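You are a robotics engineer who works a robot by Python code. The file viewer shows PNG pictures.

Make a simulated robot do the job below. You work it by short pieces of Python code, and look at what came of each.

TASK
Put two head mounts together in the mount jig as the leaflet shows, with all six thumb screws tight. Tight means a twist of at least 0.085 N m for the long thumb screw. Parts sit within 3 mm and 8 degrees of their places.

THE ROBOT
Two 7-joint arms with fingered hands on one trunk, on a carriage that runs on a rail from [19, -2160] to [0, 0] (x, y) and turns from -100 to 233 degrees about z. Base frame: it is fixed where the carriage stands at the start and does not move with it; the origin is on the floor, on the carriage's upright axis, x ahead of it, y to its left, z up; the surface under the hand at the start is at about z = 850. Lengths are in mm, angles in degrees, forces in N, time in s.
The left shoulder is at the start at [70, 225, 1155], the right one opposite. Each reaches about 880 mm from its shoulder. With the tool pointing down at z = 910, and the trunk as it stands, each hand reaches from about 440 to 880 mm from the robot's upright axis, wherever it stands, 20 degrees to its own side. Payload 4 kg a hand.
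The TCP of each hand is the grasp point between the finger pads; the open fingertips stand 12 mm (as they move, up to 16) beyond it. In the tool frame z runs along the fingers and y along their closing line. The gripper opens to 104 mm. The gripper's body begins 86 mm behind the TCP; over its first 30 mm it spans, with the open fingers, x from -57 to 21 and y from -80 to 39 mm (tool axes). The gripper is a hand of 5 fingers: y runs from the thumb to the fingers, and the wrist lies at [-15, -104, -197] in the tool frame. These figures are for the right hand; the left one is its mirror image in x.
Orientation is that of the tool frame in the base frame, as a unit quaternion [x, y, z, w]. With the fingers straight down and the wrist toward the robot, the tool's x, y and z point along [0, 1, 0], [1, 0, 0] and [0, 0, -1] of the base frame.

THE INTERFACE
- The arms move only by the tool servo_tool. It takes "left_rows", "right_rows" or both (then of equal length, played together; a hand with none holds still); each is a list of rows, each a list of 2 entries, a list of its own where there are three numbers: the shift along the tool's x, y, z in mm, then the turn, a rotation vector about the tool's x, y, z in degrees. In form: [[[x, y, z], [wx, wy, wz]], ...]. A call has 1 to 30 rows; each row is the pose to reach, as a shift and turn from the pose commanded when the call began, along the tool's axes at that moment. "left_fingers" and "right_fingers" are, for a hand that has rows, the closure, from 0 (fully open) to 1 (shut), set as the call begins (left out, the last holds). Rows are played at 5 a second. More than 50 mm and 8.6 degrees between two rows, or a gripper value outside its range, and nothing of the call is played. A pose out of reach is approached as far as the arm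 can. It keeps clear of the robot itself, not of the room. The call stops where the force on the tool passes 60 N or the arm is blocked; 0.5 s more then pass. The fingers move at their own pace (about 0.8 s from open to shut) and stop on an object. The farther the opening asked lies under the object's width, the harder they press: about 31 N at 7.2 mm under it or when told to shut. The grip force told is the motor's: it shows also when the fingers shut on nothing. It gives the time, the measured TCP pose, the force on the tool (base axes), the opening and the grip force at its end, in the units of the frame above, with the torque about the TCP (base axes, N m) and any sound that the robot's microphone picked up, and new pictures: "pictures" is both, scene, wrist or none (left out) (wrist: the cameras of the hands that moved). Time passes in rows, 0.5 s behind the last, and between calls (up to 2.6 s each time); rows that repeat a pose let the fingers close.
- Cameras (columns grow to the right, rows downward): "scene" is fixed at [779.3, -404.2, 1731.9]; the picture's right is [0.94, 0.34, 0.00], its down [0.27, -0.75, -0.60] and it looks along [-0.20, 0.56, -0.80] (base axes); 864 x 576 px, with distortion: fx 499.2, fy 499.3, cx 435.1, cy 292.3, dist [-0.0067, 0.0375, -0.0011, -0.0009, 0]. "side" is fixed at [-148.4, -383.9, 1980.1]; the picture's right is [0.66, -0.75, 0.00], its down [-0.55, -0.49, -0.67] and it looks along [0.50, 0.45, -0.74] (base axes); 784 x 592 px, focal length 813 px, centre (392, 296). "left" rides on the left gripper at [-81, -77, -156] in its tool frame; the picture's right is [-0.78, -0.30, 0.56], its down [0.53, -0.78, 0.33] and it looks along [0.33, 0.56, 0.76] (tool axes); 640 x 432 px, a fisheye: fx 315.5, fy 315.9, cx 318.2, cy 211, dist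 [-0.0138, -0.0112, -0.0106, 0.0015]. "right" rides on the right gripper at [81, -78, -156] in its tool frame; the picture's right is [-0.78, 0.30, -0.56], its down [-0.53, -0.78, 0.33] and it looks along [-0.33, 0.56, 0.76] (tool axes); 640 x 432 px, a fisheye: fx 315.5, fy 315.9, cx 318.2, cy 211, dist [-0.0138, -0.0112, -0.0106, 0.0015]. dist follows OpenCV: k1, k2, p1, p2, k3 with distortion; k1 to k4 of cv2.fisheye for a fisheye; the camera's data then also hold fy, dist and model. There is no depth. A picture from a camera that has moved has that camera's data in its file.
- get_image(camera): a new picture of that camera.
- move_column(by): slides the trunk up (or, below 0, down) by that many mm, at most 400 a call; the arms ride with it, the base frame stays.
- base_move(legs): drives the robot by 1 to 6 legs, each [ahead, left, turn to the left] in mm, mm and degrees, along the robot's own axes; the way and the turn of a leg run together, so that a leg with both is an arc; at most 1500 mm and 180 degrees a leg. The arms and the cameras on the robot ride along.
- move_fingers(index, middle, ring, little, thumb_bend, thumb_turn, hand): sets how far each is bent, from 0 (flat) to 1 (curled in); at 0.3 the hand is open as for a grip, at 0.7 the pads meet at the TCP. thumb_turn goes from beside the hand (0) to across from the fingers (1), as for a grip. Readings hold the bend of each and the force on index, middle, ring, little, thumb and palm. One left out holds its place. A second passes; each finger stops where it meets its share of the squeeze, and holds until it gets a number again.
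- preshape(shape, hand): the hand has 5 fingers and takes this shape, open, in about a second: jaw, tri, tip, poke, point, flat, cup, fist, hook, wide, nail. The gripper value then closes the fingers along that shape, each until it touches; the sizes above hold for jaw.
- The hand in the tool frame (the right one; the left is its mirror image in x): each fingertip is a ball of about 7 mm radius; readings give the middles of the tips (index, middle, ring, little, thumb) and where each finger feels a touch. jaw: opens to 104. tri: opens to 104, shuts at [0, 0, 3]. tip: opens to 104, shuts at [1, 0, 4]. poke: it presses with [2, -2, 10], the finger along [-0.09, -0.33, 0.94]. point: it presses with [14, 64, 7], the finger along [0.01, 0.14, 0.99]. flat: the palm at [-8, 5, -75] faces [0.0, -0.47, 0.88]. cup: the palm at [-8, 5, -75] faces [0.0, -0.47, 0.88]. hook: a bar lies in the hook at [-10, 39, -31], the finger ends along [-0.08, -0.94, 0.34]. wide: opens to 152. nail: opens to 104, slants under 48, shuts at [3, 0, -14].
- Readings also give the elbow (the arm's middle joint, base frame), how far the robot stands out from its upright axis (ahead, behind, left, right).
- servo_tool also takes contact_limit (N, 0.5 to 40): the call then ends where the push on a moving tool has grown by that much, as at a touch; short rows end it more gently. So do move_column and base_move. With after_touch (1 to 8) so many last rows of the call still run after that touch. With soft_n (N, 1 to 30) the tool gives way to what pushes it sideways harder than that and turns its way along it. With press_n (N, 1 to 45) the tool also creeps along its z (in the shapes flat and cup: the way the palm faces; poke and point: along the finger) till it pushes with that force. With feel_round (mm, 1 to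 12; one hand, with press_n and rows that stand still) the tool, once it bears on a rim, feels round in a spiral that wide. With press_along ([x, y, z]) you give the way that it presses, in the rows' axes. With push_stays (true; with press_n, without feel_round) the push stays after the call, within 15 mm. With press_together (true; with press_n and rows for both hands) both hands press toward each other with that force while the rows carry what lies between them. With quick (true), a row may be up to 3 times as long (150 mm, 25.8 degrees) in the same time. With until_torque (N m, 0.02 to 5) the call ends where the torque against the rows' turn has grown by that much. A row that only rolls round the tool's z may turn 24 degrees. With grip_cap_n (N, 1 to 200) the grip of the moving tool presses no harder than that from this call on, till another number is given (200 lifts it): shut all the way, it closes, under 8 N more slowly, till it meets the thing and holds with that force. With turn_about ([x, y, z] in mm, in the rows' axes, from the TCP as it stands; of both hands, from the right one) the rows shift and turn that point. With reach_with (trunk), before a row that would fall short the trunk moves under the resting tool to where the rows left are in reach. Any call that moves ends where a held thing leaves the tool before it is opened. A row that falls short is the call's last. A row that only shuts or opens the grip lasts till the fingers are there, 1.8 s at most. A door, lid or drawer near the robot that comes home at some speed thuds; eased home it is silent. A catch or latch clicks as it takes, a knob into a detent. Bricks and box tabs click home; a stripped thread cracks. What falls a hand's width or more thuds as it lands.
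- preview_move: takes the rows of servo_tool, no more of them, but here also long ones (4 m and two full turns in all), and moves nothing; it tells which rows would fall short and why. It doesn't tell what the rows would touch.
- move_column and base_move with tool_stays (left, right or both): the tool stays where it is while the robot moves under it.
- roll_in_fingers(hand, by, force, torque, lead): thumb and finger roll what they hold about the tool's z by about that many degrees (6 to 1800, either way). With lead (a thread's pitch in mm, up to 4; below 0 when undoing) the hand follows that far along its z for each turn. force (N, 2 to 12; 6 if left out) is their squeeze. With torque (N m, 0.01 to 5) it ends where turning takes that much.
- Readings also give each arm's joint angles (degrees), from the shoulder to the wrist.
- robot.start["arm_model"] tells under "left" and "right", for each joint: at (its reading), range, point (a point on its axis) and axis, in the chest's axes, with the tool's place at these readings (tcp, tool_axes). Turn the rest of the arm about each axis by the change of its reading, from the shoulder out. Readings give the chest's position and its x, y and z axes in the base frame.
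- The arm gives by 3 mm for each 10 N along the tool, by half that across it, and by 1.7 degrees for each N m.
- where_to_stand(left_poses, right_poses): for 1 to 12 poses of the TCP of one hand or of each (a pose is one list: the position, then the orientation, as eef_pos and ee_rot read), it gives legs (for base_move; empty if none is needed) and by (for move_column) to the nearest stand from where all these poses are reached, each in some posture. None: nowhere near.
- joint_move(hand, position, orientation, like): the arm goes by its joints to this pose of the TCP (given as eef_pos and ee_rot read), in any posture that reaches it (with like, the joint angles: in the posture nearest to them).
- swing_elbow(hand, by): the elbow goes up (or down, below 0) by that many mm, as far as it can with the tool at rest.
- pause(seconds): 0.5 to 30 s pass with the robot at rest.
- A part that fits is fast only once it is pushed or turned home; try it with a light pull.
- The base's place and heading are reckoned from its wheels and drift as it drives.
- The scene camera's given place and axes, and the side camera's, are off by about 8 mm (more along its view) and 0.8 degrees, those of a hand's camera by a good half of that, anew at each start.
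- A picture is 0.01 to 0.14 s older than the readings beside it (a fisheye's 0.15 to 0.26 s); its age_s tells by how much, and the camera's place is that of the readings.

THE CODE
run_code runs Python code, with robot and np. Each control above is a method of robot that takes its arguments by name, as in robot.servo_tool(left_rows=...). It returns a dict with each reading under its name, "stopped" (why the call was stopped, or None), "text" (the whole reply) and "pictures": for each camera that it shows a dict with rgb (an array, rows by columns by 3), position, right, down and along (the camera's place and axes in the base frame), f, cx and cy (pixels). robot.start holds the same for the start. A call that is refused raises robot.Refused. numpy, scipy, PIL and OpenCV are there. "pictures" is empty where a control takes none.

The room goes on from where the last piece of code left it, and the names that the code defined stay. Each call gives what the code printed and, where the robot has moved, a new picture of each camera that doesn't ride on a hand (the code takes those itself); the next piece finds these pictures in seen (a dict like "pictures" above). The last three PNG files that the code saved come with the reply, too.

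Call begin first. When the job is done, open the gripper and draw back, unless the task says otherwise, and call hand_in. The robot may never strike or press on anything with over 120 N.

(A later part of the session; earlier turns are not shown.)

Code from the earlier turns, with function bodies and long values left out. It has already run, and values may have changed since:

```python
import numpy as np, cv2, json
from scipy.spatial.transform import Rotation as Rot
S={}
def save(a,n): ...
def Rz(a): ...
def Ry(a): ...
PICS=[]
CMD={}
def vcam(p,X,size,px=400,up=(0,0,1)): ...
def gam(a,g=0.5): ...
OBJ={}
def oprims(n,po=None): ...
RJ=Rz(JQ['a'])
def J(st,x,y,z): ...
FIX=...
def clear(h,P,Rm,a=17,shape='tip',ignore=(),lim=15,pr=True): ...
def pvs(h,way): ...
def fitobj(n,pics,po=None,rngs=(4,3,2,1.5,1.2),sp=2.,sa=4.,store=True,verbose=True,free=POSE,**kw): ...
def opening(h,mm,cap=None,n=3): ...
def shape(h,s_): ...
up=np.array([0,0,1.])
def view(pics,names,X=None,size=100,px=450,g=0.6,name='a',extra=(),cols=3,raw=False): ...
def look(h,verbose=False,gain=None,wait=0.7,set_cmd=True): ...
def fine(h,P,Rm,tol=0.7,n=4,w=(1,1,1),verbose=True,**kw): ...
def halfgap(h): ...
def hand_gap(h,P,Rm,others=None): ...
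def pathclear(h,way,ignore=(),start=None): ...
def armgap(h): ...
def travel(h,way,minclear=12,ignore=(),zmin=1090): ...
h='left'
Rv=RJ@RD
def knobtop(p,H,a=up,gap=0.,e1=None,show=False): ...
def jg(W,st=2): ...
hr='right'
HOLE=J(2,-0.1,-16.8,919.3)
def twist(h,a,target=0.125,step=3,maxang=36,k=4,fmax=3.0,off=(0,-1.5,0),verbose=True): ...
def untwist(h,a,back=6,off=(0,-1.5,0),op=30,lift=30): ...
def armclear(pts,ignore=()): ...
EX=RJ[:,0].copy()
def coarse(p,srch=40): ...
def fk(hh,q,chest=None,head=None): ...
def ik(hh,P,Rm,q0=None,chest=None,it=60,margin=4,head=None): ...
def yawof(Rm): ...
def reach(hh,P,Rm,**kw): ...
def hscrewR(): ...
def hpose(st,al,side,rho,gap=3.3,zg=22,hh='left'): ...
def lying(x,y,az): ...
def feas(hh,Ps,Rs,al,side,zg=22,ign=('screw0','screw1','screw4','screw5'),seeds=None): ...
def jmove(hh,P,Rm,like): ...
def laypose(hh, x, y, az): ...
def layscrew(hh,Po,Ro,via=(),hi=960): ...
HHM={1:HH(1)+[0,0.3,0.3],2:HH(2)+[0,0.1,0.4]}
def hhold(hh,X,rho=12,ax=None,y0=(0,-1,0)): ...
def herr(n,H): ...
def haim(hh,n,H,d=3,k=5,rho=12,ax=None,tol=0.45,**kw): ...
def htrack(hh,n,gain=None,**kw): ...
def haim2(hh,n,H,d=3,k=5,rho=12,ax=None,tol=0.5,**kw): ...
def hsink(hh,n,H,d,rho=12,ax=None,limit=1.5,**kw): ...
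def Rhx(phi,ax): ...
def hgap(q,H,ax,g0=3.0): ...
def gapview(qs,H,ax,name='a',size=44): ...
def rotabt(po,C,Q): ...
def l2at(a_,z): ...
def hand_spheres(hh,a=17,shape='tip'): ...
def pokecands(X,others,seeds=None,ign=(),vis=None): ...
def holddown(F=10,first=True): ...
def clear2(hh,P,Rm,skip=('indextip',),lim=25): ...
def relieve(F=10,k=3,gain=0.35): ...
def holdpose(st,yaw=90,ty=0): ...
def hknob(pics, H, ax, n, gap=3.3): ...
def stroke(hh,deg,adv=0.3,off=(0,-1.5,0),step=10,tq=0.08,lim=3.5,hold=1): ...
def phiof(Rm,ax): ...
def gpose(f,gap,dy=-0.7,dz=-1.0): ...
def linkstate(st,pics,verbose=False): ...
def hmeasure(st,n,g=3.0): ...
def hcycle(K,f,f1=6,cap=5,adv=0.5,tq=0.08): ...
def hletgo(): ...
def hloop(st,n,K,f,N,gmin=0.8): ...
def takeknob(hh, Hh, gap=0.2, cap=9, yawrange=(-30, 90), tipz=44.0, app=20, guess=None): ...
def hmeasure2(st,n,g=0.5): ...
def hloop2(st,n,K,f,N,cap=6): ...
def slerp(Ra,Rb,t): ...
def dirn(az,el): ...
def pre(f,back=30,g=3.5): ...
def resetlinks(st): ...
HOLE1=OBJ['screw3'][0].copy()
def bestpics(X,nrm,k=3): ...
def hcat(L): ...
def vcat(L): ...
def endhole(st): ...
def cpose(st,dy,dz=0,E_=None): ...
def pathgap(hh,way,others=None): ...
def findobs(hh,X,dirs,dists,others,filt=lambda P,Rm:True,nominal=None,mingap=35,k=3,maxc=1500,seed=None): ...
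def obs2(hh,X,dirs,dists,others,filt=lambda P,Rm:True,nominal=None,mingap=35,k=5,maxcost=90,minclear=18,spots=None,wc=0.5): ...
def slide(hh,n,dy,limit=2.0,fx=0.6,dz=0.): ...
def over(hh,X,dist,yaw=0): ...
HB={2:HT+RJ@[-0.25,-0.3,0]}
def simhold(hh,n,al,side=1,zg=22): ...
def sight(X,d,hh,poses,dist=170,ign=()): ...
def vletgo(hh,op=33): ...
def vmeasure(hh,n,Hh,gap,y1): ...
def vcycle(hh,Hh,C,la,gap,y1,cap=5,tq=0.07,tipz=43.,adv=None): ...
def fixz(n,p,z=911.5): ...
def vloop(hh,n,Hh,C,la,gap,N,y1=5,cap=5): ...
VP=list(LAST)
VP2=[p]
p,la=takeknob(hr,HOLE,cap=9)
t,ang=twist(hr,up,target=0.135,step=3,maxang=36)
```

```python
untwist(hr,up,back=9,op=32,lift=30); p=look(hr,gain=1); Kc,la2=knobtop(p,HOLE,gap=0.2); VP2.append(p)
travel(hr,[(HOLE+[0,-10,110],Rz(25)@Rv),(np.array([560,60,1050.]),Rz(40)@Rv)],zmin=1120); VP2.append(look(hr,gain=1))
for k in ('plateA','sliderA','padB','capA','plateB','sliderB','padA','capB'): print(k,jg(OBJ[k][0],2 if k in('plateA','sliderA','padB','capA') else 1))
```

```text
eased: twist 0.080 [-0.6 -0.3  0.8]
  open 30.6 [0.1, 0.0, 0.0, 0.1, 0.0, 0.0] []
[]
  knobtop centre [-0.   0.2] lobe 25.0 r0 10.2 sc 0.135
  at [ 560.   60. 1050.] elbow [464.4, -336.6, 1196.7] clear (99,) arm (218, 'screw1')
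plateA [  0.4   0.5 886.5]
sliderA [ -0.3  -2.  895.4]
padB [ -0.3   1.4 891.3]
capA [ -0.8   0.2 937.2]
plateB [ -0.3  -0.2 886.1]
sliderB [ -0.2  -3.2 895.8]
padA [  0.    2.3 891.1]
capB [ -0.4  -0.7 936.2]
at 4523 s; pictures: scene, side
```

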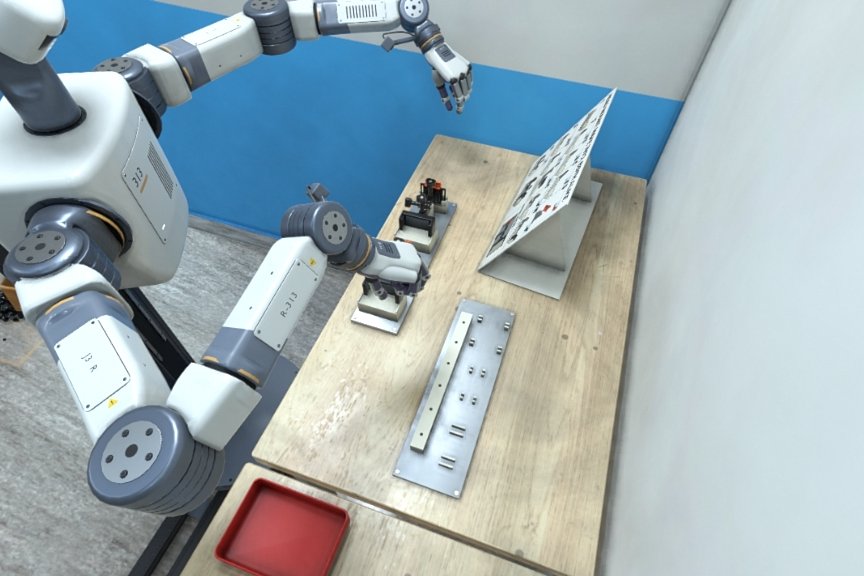

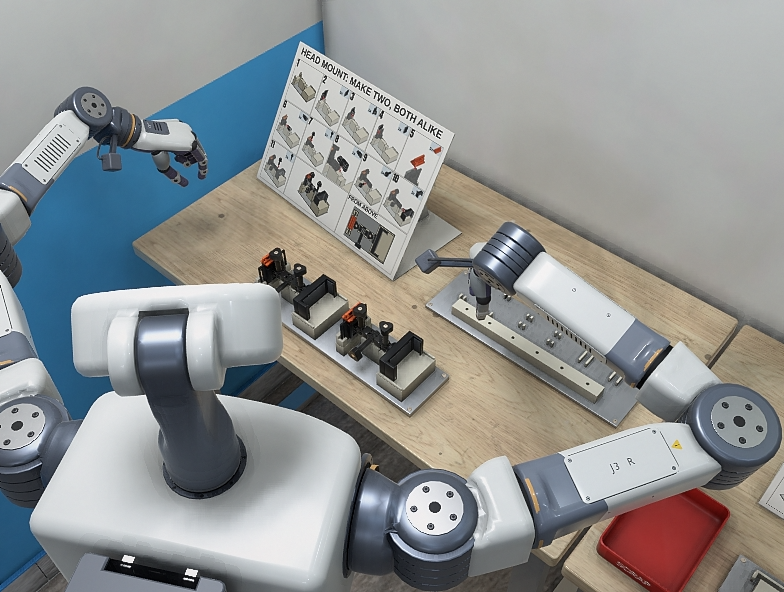

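```python
shape(hr,'tip'); opening(hr,60); travel(hr,[(np.array([620,-120,1060.]),Rz(40)@Rv)],zmin=1120)
X1=J(1,0,-5,925); X2=J(2,0,-5,925)
c1=obs2(h,X1,[dirn(az,el) for az in(-115,-130) for el in (12,20)],[150,165,180],[CMD[hr]],nominal=Rz(-30)@Rv,k=4,mingap=55,minclear=28,spots=[(a,b) for a in(60,120,170) for b in(-110,-70,-30)])
for P,Rm in c1:
    P2=P+X2-X1; q_,ne,pts=ik(h,P2,Rm,it=60); print(clear(h,P2,Rm,halfgap(h),pr=False,lim=40),round(ne,1),armclear(pts))
```

```text
at [ 620. -120. 1060.] elbow [358.9, -446.9, 1190.2] clear (99,) arm (234, 'leaf2')
0 150 (120, -110) [532. 555. 902.] cam [-0.85  0.4   0.34] z [ 0.55  0.   -0.83] y [ 0.77 -0.38  0.51] gap 629 [ 65.  45. -77.  66. 139. -24. -83.] path (33.7, 'table') 629
1 150 (120, -70) [537. 536. 906.] cam [-0.85  0.4   0.34] z [ 0.58 -0.14 -0.8 ] y [ 0.73 -0.35  0.59] gap 618 [ 61.  43. -71.  63. 147. -31. -88.] path (35.5, 'table') 618
2 150 (60, -110) [537. 536. 899.] cam [-0.89  0.41  0.21] z [ 0.61  0.03 -0.79] y [ 0.66 -0.58  0.48] gap 606 [ 63.  43. -73.  65. 140. -30. -98.] path (30.6, 'capB') 606
3 150 (120, -110) [561. 536. 915.] cam [-0.72  0.6   0.34] z [ 0.58 -0.1  -0.81] y [ 0.59 -0.64  0.5 ] gap 604 [  68.   35.  -73.   48.  145.  -47. -103.] path (38.6, 'capB') 604
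[(-13.8, 'clampB', 'thumb'), (-8.4, 'jig', 'thumbtip'), (-0.5, 'link1', 'thumb'), (1.0, 'screw0', 'thumb'), (17.9, 'capB', 'wrist'), (18.9, 'screw3', 'palm'), (20.4, 'link0', 'thumb'), (20.4, 'plateB', 'wrist'), (22.9, 'screw4', 'thumb'), (33.7, 'table', 'thumbtip'), (39.6, 'sliderB', 'wrist')] 0.3 (35, 'clampB')
[(-15.7, 'clampB', 'thumb'), (-6.8, 'jig', 'thumb'), (5.1, 'screw0', 'palm'), (9.6, 'link1', 'thumb'), (18.0, 'capB', 'wrist'), (20.8, 'plateB', 'wrist'), (21.9, 'screw3', 'palm'), (24.4, 'link0', 'thumb'), (27.2, 'screw4', 'wrist'), (35.0, 'sliderB', 'palm'), (35.5, 'table', 'thumbtip'), (36.2, 'padA', 'wrist')] 0.1 (26, 'screw4')
[(-18.8, 'clampB', 'thumb'), (-8.5, 'jig', 'thumb'), (6.5, 'screw0', 'thumb'), (8.5, 'link1', 'thumb'), (19.5, 'plateB', 'wrist'), (25.3, 'link0', 'thumb'), (28.4, 'screw4', 'thumb'), (28.9, 'capB', 'wrist'), (30.9, 'capA', 'palm'), (30.9, 'table', 'thumbtip'), (31.4, 'padB', 'index'), (34.7, 'plateA', 'index'), (37.2, 'padA', 'wrist'), (38.7, 'screw3', 'palm'), (38.8, 'sliderB', 'wrist'), (40.0, 'sliderA', 'palm')] 0.0 (28, 'clampB')
[(-20.0, 'screw0', 'thumb'), (-16.0, 'clampB', 'thumb'), (3.2, 'screw3', 'wrist'), (6.7, 'jig', 'thumb'), (7.5, 'link1', 'thumb'), (14.9, 'capB', 'wrist'), (20.7, 'link0', 'thumb'), (23.3, 'plateB', 'wrist'), (25.8, 'screw4', 'thumb'), (31.3, 'sliderB', 'wrist'), (31.9, 'padA', 'wrist')] 0.5 (17, 'screw3')
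at 4528 s; pictures: scene, side
```

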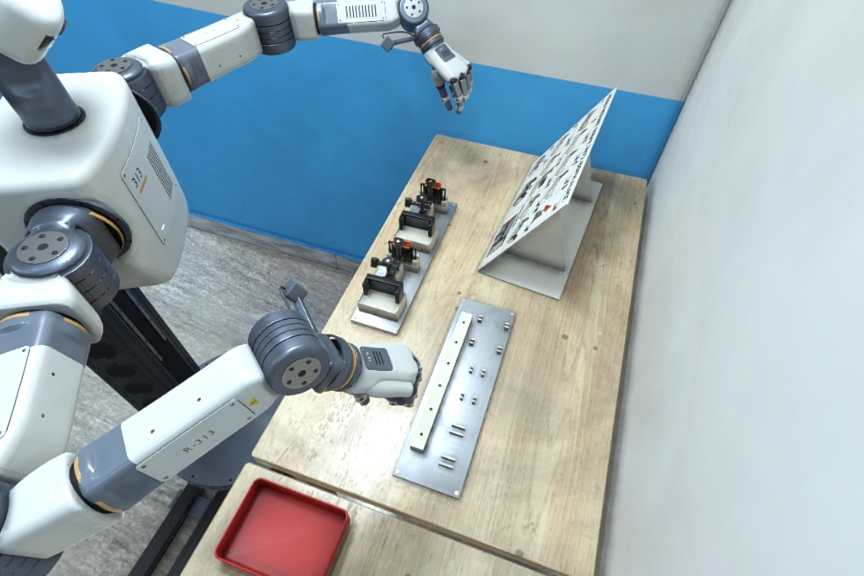

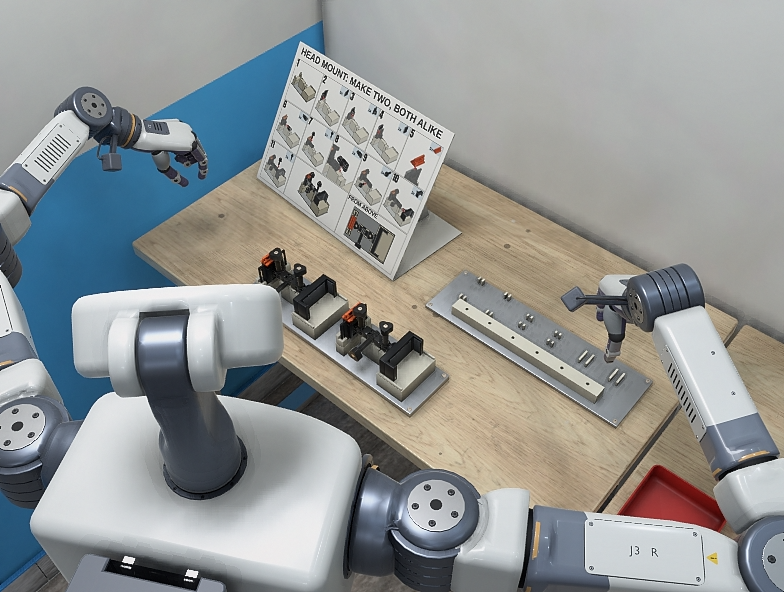

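```python
c2=obs2(h,X2,[dirn(az,el) for az in(-100,-112,-125) for el in (12,20)],[150,165,180,200],[CMD[hr]],nominal=Rz(-20)@Ry(-40)@Rv,k=6,mingap=55,minclear=30,spots=[(a,b) for a in(60,120,170,210) for b in(-110,-60,-10,40,90)])
for P,Rm in c2:
    P2=P+X1-X2; q_,ne,pts=ik(h,P2,Rm,it=60); print(clear(h,P2,Rm,halfgap(h),pr=False,lim=40),round(ne,1),armclear(pts))
```

```text
0 150 (170, 40) [539. 310. 988.] cam [-0.93  0.16  0.34] z [ 0.86 -0.03 -0.52] y [ 0.46 -0.43  0.78] gap 387 [ 73.  42. -98. 104. 120.  27. -67.] path (9.7, 'screw0') 387
1 150 (170, 90) [ 540.  296. 1001.] cam [-0.93  0.16  0.34] z [ 0.89 -0.16 -0.43] y [ 0.36 -0.36  0.86] gap 379 [ 34.  32. -48. 101. 102.  -3. -71.] path (16.0, 'screw0') 379
2 150 (170, 40) [530. 308. 997.] cam [-0.96  0.17  0.21] z [ 0.92 -0.03 -0.39] y [ 0.33 -0.45  0.83] gap 389 [ 50.  42. -73. 104. 100.  19. -65.] path (12.3, 'screw0') 389
3 150 (170, 90) [ 539.  272. 1011.] cam [-0.93  0.16  0.34] z [ 0.89 -0.13 -0.43] y [ 0.28 -0.59  0.76] gap 350 [ 44.  35. -58. 103. 107.  -3. -82.] path (29.0, 'screw0') 350
4 150 (210, 90) [ 534.  298. 1028.] cam [-0.93  0.16  0.34] z [ 0.94 -0.08 -0.33] y [ 0.26 -0.46  0.85] gap 376 [ 42.  37. -59. 104.  84.   9. -55.] path (36.0, 'screw0') 376
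5 150 (210, 40) [ 535.  310. 1018.] cam [-0.93  0.16  0.34] z [ 0.92  0.05 -0.39] y [ 0.36 -0.52  0.77] gap 382 [ 74.  43. -98. 107. 116.  32. -73.] path (33.4, 'screw0') 382
[] 0.0 (61, 'jig')
[(31.8, 'capB', 'thumbtip'), (35.1, 'plateB', 'thumb'), (37.9, 'padA', 'thumb')] 0.0 (56, 'jig')
[(38.4, 'capB', 'thumbtip')] 0.3 (71, 'jig')
[(28.3, 'screw3', 'thumb'), (36.4, 'capB', 'thumb')] 0.0 (55, 'plateB')
[] 0.3 (63, 'jig')
[] 0.2 (69, 'jig')
at 4528 s; pictures: none, as the robot has not moved
```

```python
P,Rm=c2[5]; P1=P+X1-X2
way=[(P1+[-20,30,30],slerp(CMD[h][1],Rm,0.6)),(P1,Rm)]
print(pvs(h,way+[(P1+[0,-40,35],Rm),(P+[0,40,35],Rm),(P,Rm)]),pathclear(h,way+[(P1+[0,-40,35],Rm),(P+[0,40,35],Rm),(P,Rm)]))
travel(h,way,zmin=1080,minclear=25); f1=look(h,gain=1); f1=fine(h,P1,Rm,tol=1.0,n=2); print(S['left_joint angles'])
travel(h,[(P1+[0,-40,35],Rm),(P+[0,40,35],Rm),(P,Rm)],zmin=1080,minclear=25); f2=look(h,gain=1); f2=fine(h,P,Rm,tol=1.0,n=2)
save(vcat([hcat([gam(vcam(f,J(s_,0,-55,915),190,800)['rgb'][130:680],0.6) for f,s_ in((f1,1),(f2,2))]),hcat([gam(vcam(f,J(s_,0,-5,935),60,800)['rgb'][100:700],0.6) for f,s_ in((f1,1),(f2,2))])]),'a')
```

```text
ok (37.7, 'screw0', 'thumb', [535.0, 310.0, 1018.0])
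  at [ 533.  510. 1018.] elbow [-0.8, 518.2, 1012.9] clear (99,) arm (73, 'jig')
  fine 1 e [-0.12 -0.41 -0.7 ] ea [-0.09 -0.1   0.12] nm 102
[42.3, 43.3, -43.0, 81.7, 159.9, -22.7, -131.3]
  at [ 535.  310. 1018.] elbow [56.6, 541.0, 1097.0] clear (37.7, 'screw0', 'thumb') arm (56, 'screw4')
  fine 2 e [ 0.63  0.73 -0.16] ea [-0.23 -0.15  0.04] nm 26
at 4542 s; pictures: scene, side, a.png
```

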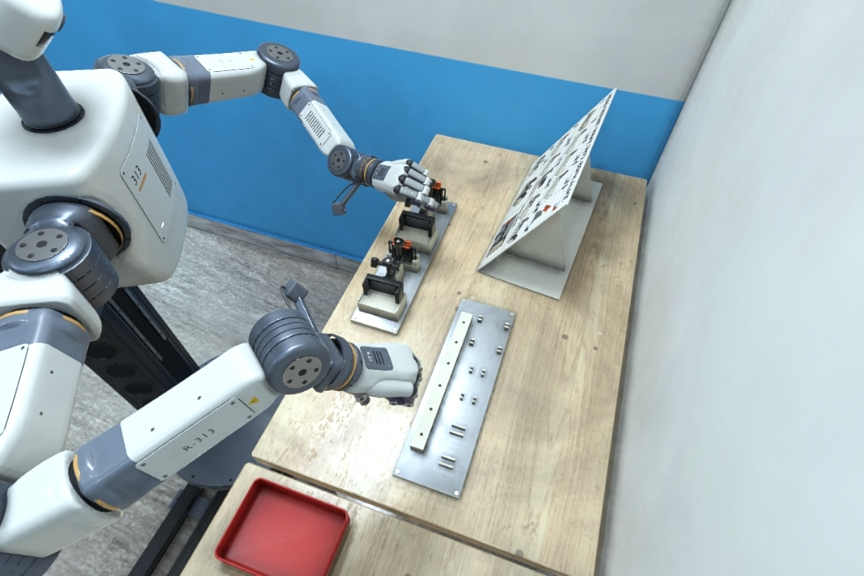

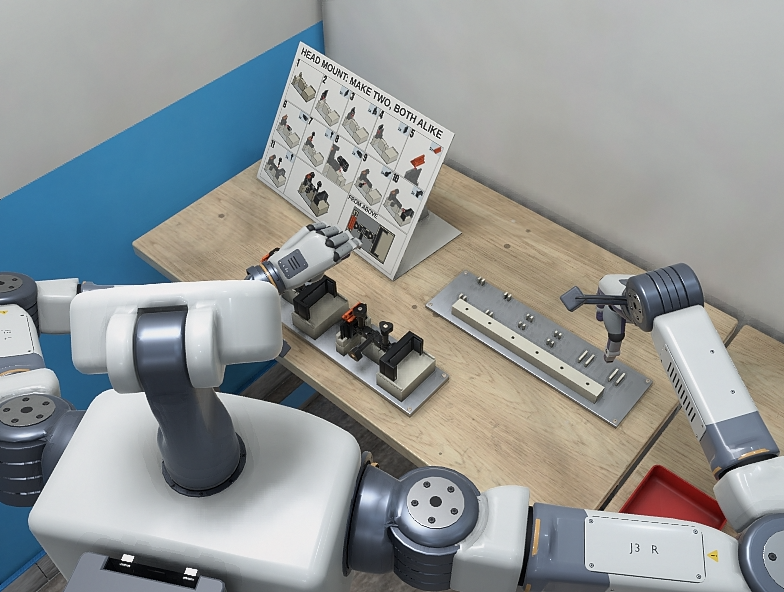

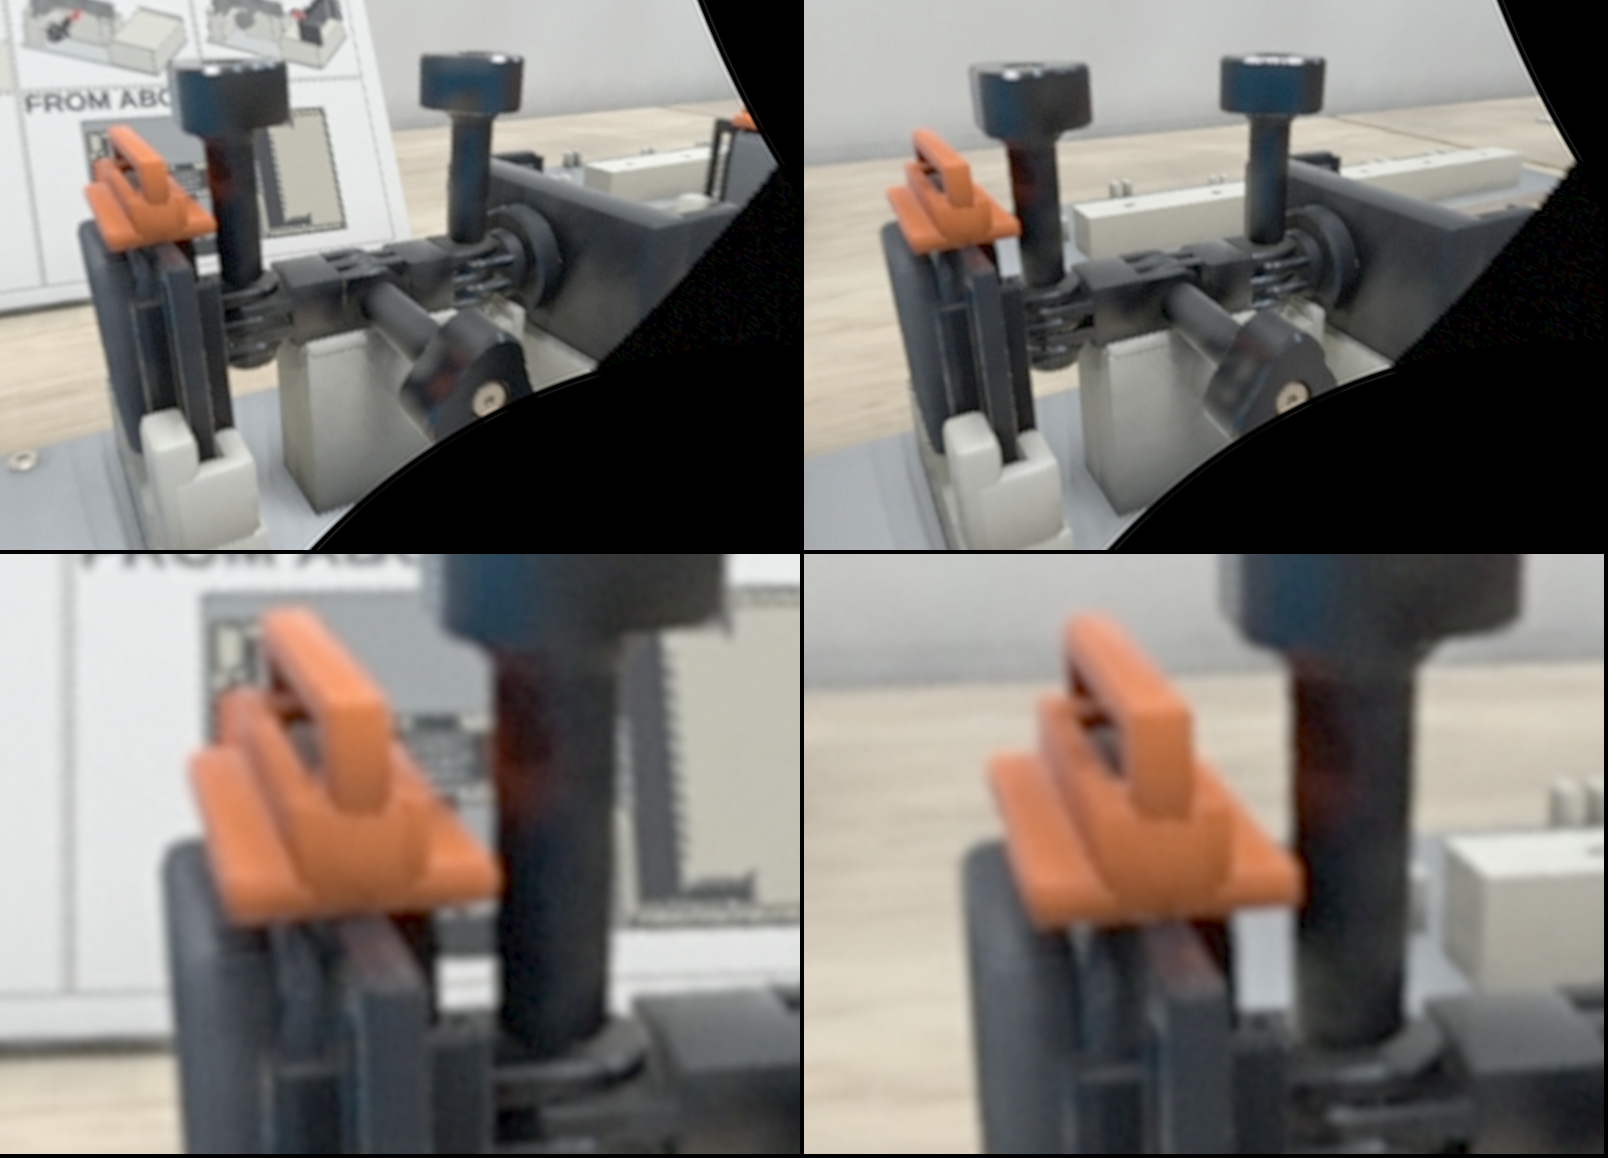

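```python
travel(h,[(P+[-10,40,45],Rm),(np.array([440,480,1080.]),slerp(Rm,Rz(-20)@Rv,0.5))],zmin=1100,minclear=25); g1=look(h,gain=1)
sets={1:(['plateB','sliderB','padA','capB','link0','link1','clampB','screw3','screw4','screw0'],[f1,g1,VP[-1]]),2:(['plateA','sliderA','padB','capA','link2','link3','clampA','screw2','screw5','screw1'],[f2,VP2[1],VP2[2]])}
resetlinks(1); resetlinks(2)
for s_,(ns,pics) in sets.items():
    for k in ns[:7]:
        oc=FIX['jig']+sum([oprims(x) for x in ns if x!=k],[])
        try: fitobj(k,pics,sp=1,sa=2,occ=oc,rngs=(2.5,1.5,1.2),verbose=False)
        except Exception as ex: print(k,'no fit',ex)
        Q=RJ.T@OBJ[k][1]; Qn=np.round(Q); print(s_,k,jg(OBJ[k][0],s_),'tilt %.1f deg'%np.degrees(Rot.from_matrix(Q@Qn.T).magnitude()))
    for k in ns[7:]:
        oc=FIX['jig']+sum([oprims(x) for x in ns if x!=k],[])
        if k in('screw3','screw2'): OBJ[k]=(OBJ[k][0],Rz(27))
        fitobj(k,pics,sp=1,sa=2,occ=oc,rngs=(2.5,1.5,1.2),verbose=False,dark=150); a=RJ.T@OBJ[k][1][:,2]; print(s_,k,jg(OBJ[k][0],s_),'axis off %.1f deg'%np.degrees(np.arccos(np.abs(a).max())))
```

```text
at [ 440.  480. 1080.] elbow [-48.5, 552.4, 1289.8] clear (99,) arm (185, 'screw3')
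1 plateB [ -0.5  -1.  886.7] tilt 2.1 deg
1 sliderB [  1.   -2.8 896.4] tilt 1.9 deg
1 padA [  0.1   2.8 891.1] tilt 2.6 deg
1 capB [  0.4   0.6 936.6] tilt 1.4 deg
1 link0 [ -0.2 -16.9 912.5] tilt 0.9 deg
1 link1 [ -0.1 -45.3 912.4] tilt 1.5 deg
1 clampB [ -0.4 -73.  911.6] tilt 1.1 deg
1 screw3 [ -0.5 -17.  919.4] axis off 1.8 deg
1 screw4 [ -8.1 -45.4 911.8] axis off 2.6 deg
1 screw0 [ -0.  -73.4 920.3] axis off 0.8 deg
2 plateA [  0.2  -0.1 886.3] tilt 0.5 deg
2 sliderA [  0.3  -2.2 896.2] tilt 2.5 deg
2 padB [  0.4   2.5 892.6] tilt 4.5 deg
2 capA [  0.4   0.8 936.2] tilt 1.1 deg
2 link2 [  0.4 -16.6 912. ] tilt 1.0 deg
2 link3 [  0.7 -45.6 912.1] tilt 2.8 deg
2 clampA [ -1.  -72.  911.6] tilt 1.9 deg
2 screw2 [ -1.1 -15.9 920.3] axis off 1.2 deg
2 screw5 [ -8.1 -45.  911.7] axis off 3.0 deg
2 screw1 [  1.1 -72.9 919.9] axis off 1.7 deg
at 4545 s; pictures: scene, side
```

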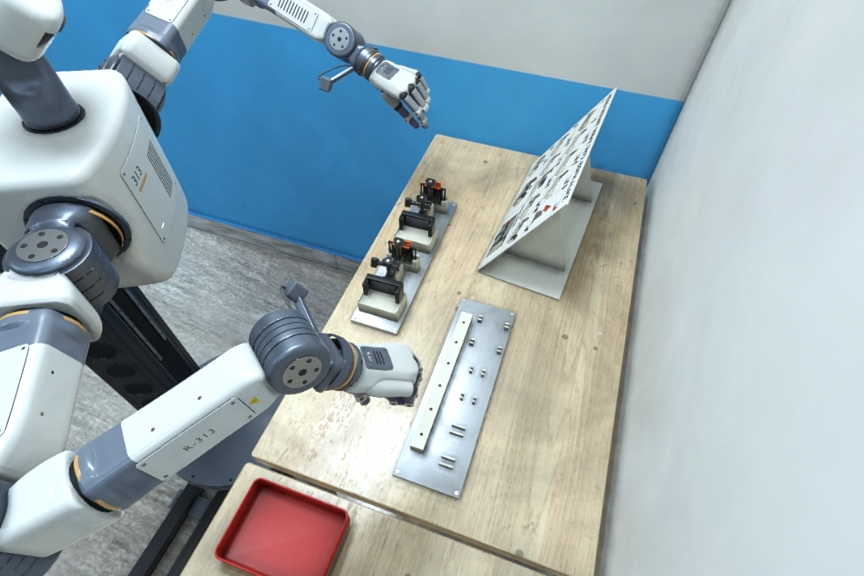

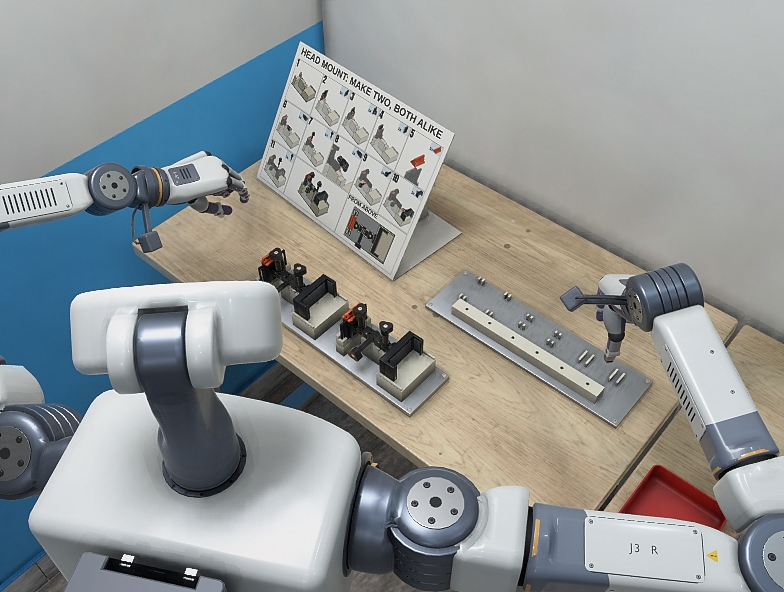

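```python
for s_,k,pics in((1,'screw4',[f1,VP[-1]]),(2,'screw5',[f2,VP2[1]])): K,f=hknob(pics,HHM[s_],EX,k,0.3)
shape(hr,'tri'); opening(hr,32); Hh=HB[2]; n='screw1'
travel(hr,[(np.array([520,100,1050.]),Rz(70)@Rv),(Hh+[0,0,100],Rz(85)@Rv),(Hh+[0,0,74],Rz(85)@Rv)],minclear=8,zmin=1120); print(hand_gap(hr,*CMD[hr]))
p,la=takeknob(hr,Hh,gap=0.6,cap=9,yawrange=(20,140),tipz=43.5)
t,ang=twist(hr,up,target=0.125,step=3,maxang=30); print(t,ang)
untwist(hr,up,back=9,op=31,lift=30); p=look(hr,gain=1); Kc,la=knobtop(p,Hh,gap=0.6)
```

```text
knob off [ 0.1 -0.2 -2.1] phi -50 axis [ 0.5 -0.8] n 255 med 0.20
  knob off [-0.9  1.2 -1.9] phi -63 axis [ 0.3 -1.4] n 241 med 0.25
  at [483. 186. 993.] elbow [503.6, -239.3, 1154.4] clear (18.6, 'screw2', 'indextip') arm (166, 'screw1')
228.77538082293285
  knobtop centre [-0.2 -0. ] lobe 87.0 r0 10.2 sc 0.161
  fine 1 e [ 0.44 -0.22 -0.2 ] ea [0.09 0.28 0.08] nm 190
  fine 2 e [-0.45  0.06 -0.83] ea [-0.23 -0.37  0.08] nm 160
  cap 4 [-0.017 -0.017 -0.003] [0.2 0.5 0.4] [1.0, 2.1, 0.1, 0.1, 2.9, 0.0] [[9.0, 13.3, 3.7], [-9.1, 13.6, 4.0], [-0.1, -17.1, 2.9]]
  cap 9 [ 0.027 -0.023  0.013] [0.  0.3 0.1] [2.4, 4.2, 0.0, 0.1, 6.6, 0.0] [[7.5, 11.6, 3.7], [-8.7, 11.3, 4.2], [-0.1, -17.1, 2.9]]
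  ang 3 twist 0.000 T [-0.    0.02  0.  ] F [ 0.1 -0.1  0.1] ff 2.9 3.9 6.5 tips [[7.5, 11.6], [-8.7, 11.3], [-0.1, -17.1]] []
  ang 6 twist 0.003 T [-0.02  0.02  0.  ] F [0.1 0.1 0.6] ff 3.0 3.6 6.1 tips [[8.8, 12.5], [-8.9, 11.7], [0.9, -16.8]] []
  ang 9 twist 0.045 T [-0.01  0.01  0.04] F [ 0.  -0.4  0.4] ff 5.3 3.7 7.6 tips [[9.9, 12.8], [-10.1, 9.6], [0.1, -16.2]] []
  ang 12 twist 0.038 T [-0.01 -0.02  0.04] F [0.7 0.3 0.5] ff 6.5 6.6 7.9 tips [[9.9, 12.8], [-8.6, 9.7], [0.1, -16.2]] []
  ang 15 twist 0.092 T [ 0.   -0.01  0.09] F [0.  0.  0.2] ff 7.0 5.3 8.2 tips [[8.7, 12.2], [-8.6, 9.7], [-0.3, -17.0]] []
  ang 18 twist 0.128 T [ 0.   -0.    0.13] F [-0.4 -0.9  0.3] ff 8.1 3.9 9.3 tips [[8.7, 12.2], [-8.6, 9.7], [-0.3, -17.0]] []
0.1275 18
  eased: twist 0.060 [-0.2 -0.8  0.1]
  open 32.6 [0.0, 0.0, 0.1, 0.0, 0.0, 0.0] []
[]
  knobtop centre [-1.4  0.4] lobe 87.0 r0 10.2 sc 0.152
at 4593 s; pictures: scene, side
```

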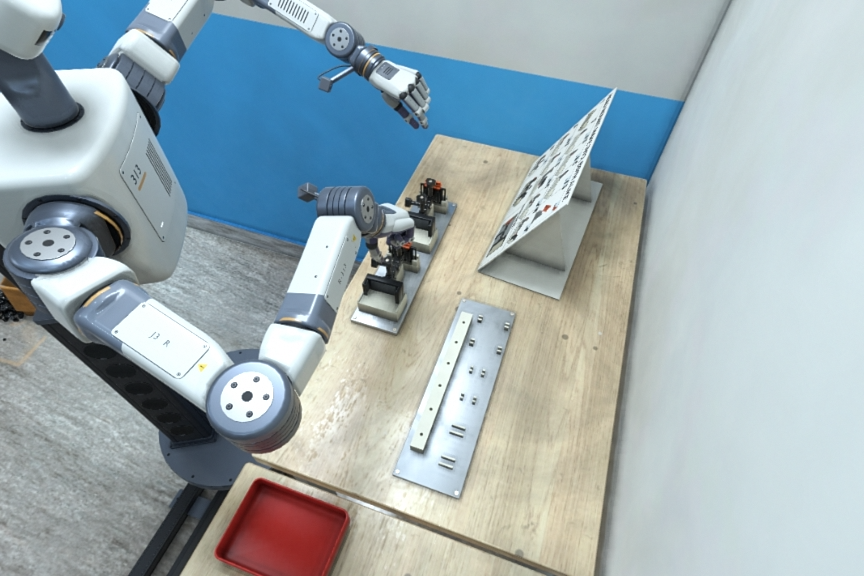

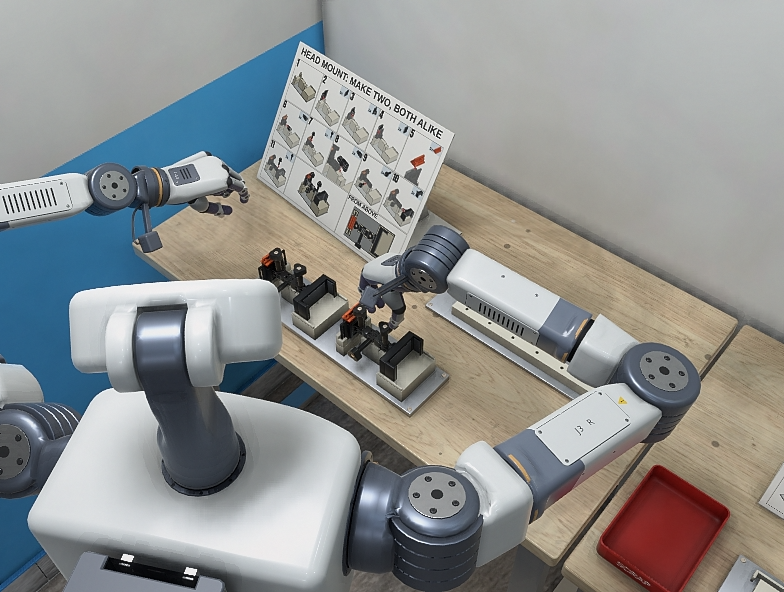

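```python
keep=OBJ['screw5']
for i in range(1036,1050):
    p_=[x for x in PICS if x.get('id')==i]
    if not p_: continue
    p_=p_[0]; d=HHM[2]-EX*38-p_['position']; D=np.linalg.norm(d)
    if D<260 and d@p_['along']/D>0.6:
        print(i,end=' ')
        try: hknob([p_],HHM[2],EX,'screw5',0.3)
        except Exception as ex: print(ex)
OBJ['screw5']=keep
travel(h,[(np.array([380,600,1070.]),Rz(-5)@Rv)],zmin=1100)
Hh=HB[1]; n='screw0'; opening(hr,32)
travel(hr,[(HB[2]+[0,0,110],Rz(78)@Rv),(Hh+[0,0,110],Rz(75)@Rv),(Hh+[0,0,74],Rz(75)@Rv)],minclear=8,zmin=1140); print(hand_gap(hr,*CMD[hr]))
p,la=takeknob(hr,Hh,gap=0.5,cap=9,yawrange=(20,140),tipz=43.5)
t,ang=twist(hr,up,target=0.125,step=3,maxang=30); print(t,ang)
untwist(hr,up,back=9,op=31,lift=30); p=look(hr,gain=1); Kc,la=knobtop(p,Hh,gap=0.5)
```

```text
at [ 380.  600. 1070.] elbow [-28.9, 543.4, 1324.9] clear (99,) arm (134, 'sidewall')
  at [482. 385. 993.] elbow [485.8, -38.4, 1158.4] clear (18.2, 'screw0', 'middletip') arm (143, 'screw1')
167.3780119201113
  knobtop centre [-1.  -0.8] lobe 73.0 r0 10.2 sc 0.144
  fine 1 e [ 0.47  0.04 -0.42] ea [0.4  0.23 0.02] nm 365
  fine 1 e [-0.02 -0.05  0.39] ea [-0.03  0.04  0.05] nm 350
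  cap 4 [-0.003 -0.007 -0.01 ] [0.3 0.3 0.3] [2.2, 2.4, 0.0, 0.0, 3.8, 0.0] [[10.0, 11.8, 3.3], [-8.9, 13.7, 4.0], [0.1, -16.7, 3.0]]
  cap 9 [ 0.01 -0.04 -0.02] [-0.1  0.1  0.2] [3.5, 5.5, 0.1, 0.0, 8.3, 0.1] [[10.0, 11.8, 3.3], [-8.7, 12.9, 2.9], [-0.2, -16.2, 2.3]]
  ang 3 twist 0.020 T [-0.01  0.01  0.02] F [-0.4 -0.3  0.1] ff 3.1 4.4 7.9 tips [[10.0, 11.8], [-9.4, 12.8], [0.0, -16.1]] []
  ang 6 twist 0.043 T [0.   0.01 0.04] F [-0.5 -0.3 -0.4] ff 4.0 4.4 7.8 tips [[10.0, 11.8], [-9.4, 12.8], [0.0, -16.1]] []
  ang 9 twist 0.067 T [0.01 0.01 0.07] F [-0.6  0.7 -0.1] ff 6.8 5.7 8.3 tips [[10.0, 11.8], [-9.1, 12.3], [-1.4, -15.5]] []
  ang 12 twist 0.128 T [0.01 0.01 0.13] F [-0.8  0.1 -0.1] ff 8.8 4.9 9.1 tips [[10.0, 11.8], [-9.1, 12.3], [0.6, -16.9]] []
0.12833333333333333 12
  eased: twist 0.030 [-0.8  0.   0.2]
  open 32.2 [0.1, 0.0, 0.1, 0.0, 0.1, 0.1] []
[]
  knobtop centre [-0.8 -0.2] lobe 72.0 r0 10.2 sc 0.144
at 4633 s; pictures: scene, side
```

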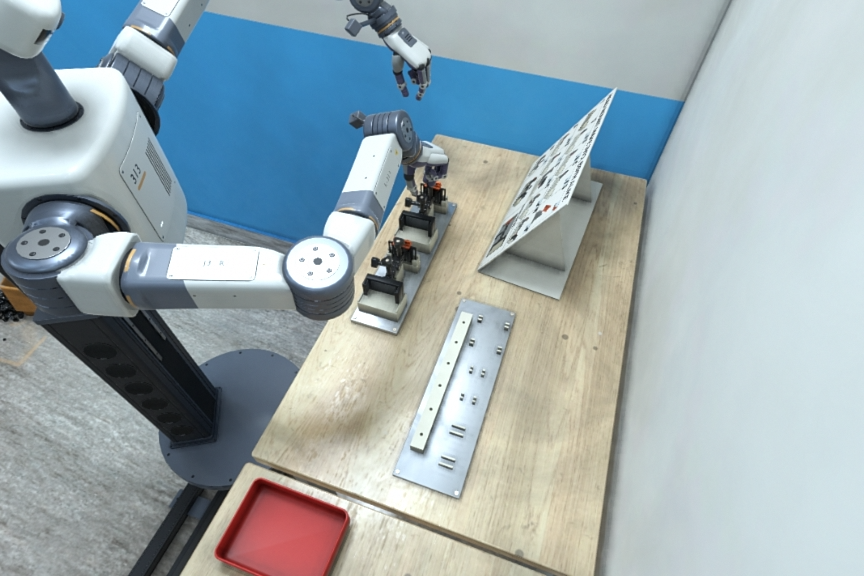

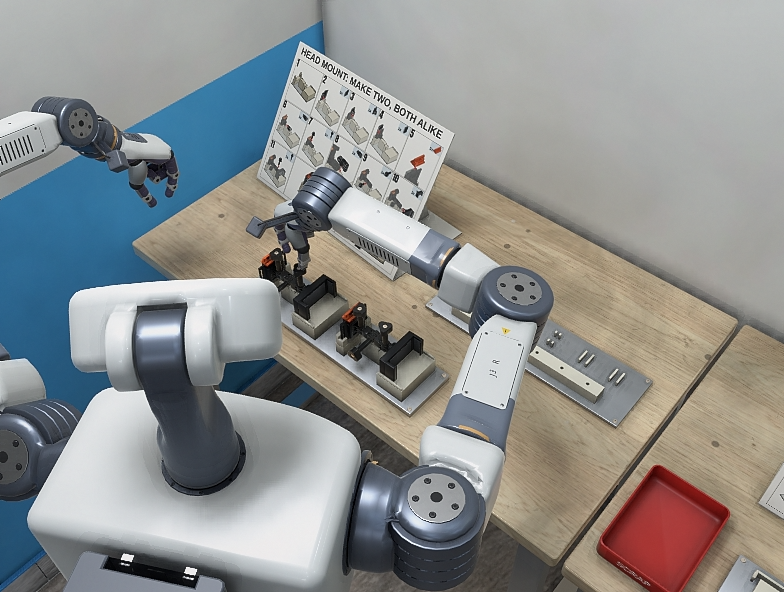

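```python
travel(hr,[(Hh+[0,0,110],Rz(70)@Rv)],zmin=1140); e1=look(hr,gain=1)
travel(hr,[(HB[2]+[0,0,110],Rz(70)@Rv)],zmin=1140); e2=look(hr,gain=1)
travel(hr,[(np.array([560,40,1070.]),Rz(55)@Rv),(np.array([600,-130,1080.]),Rz(40)@Rv)],zmin=1140)
shape(hr,'jaw'); opening(hr,104); shape(h,'jaw'); opening(h,104); print(S['left_opening'],S['right_opening'],armgap(h),armgap(hr),clear(h,*CMD[h],60,pr=False,lim=100),clear(hr,*CMD[hr],60,pr=False,lim=100))
keep=OBJ['screw5']; L=[]
for p_ in PICS:
    i=p_.get('id')
    if i is None or not(990<i<1050): continue
    d=HHM[2]-EX*38-p_['position']; D=np.linalg.norm(d)
    if D<260 and d@p_['along']/D>0.6: L.append(p_)
print([x['id'] for x in L][-8:]); hknob(L[-2:],HHM[2],EX,'screw5',0.3); hknob([f2,e2],HHM[2],EX,'screw5',0.3); OBJ['screw5']=keep
save(vcat([hcat([gam(vcam(f,J(s_,0,-55,915),190,700)['rgb'][90:610],0.6) for f,s_ in((e1,1),(e2,2))]),hcat([gam(vcam(f,HHM[2]-EX*38,60,350)['rgb'],0.6) for f in L[-2:]+[f2,e2]])]),'a')
```

```text
at [ 482.  385. 1029.] elbow [488.9, -35.4, 1180.8] clear (99,) arm (148, 'screw1')
  at [ 483.  186. 1029.] elbow [505.1, -227.8, 1172.6] clear (99,) arm (191, 'screw1')
  at [ 600. -130. 1080.] elbow [339.9, -458.6, 1200.1] clear (99,) arm (247, 'tray')
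104.0 101.5 (135, 'sidewall') (249, 'tray') [] []
[1023, 1024, 1025, 1026, 1027, 1028, 1029, 1030]
  knob off [-1.3  1.7 -3.3] phi -59 axis [ 1.6 -0.5] n 259 med 0.23
  knob off [-1.1  2.  -1.6] phi -57 axis [ 0.5 -3. ] n 245 med 0.24
at 4643 s; pictures: scene, side, a.png
```

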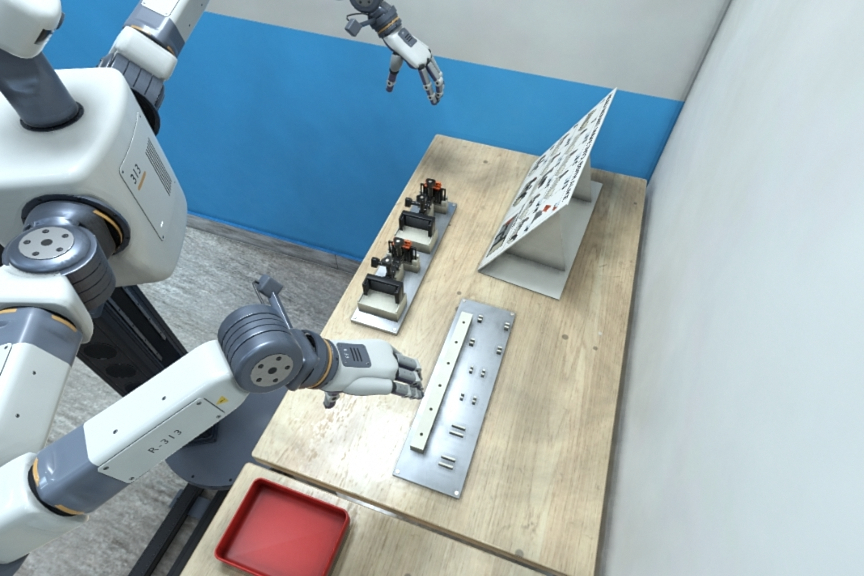

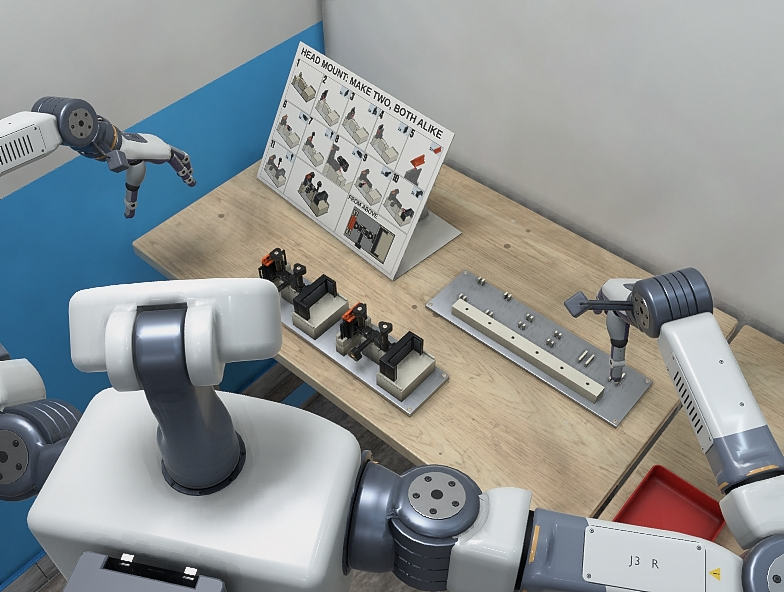

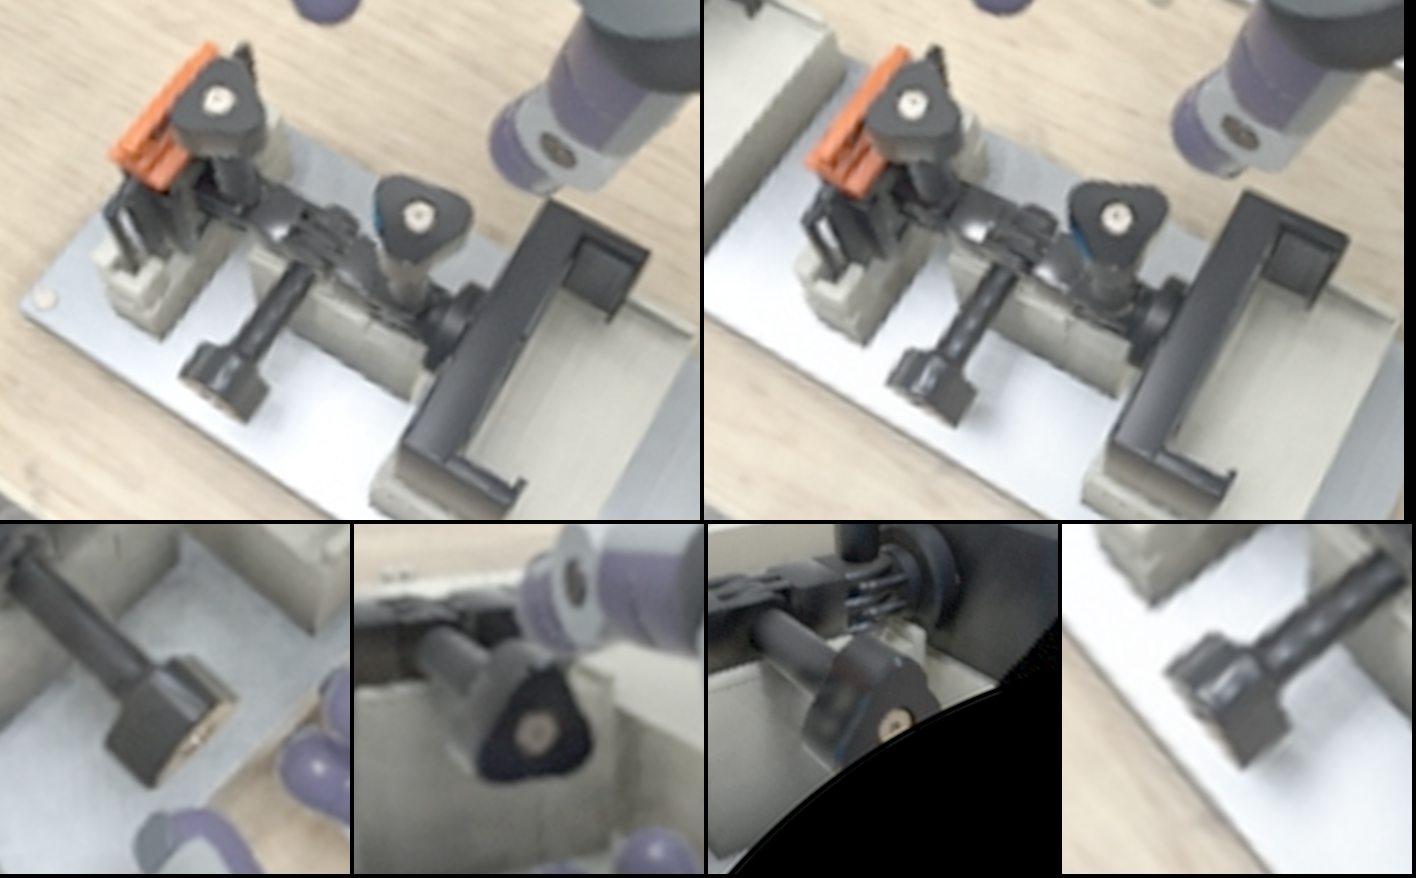

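Request:
hand_in()

```text
Handed in.
```

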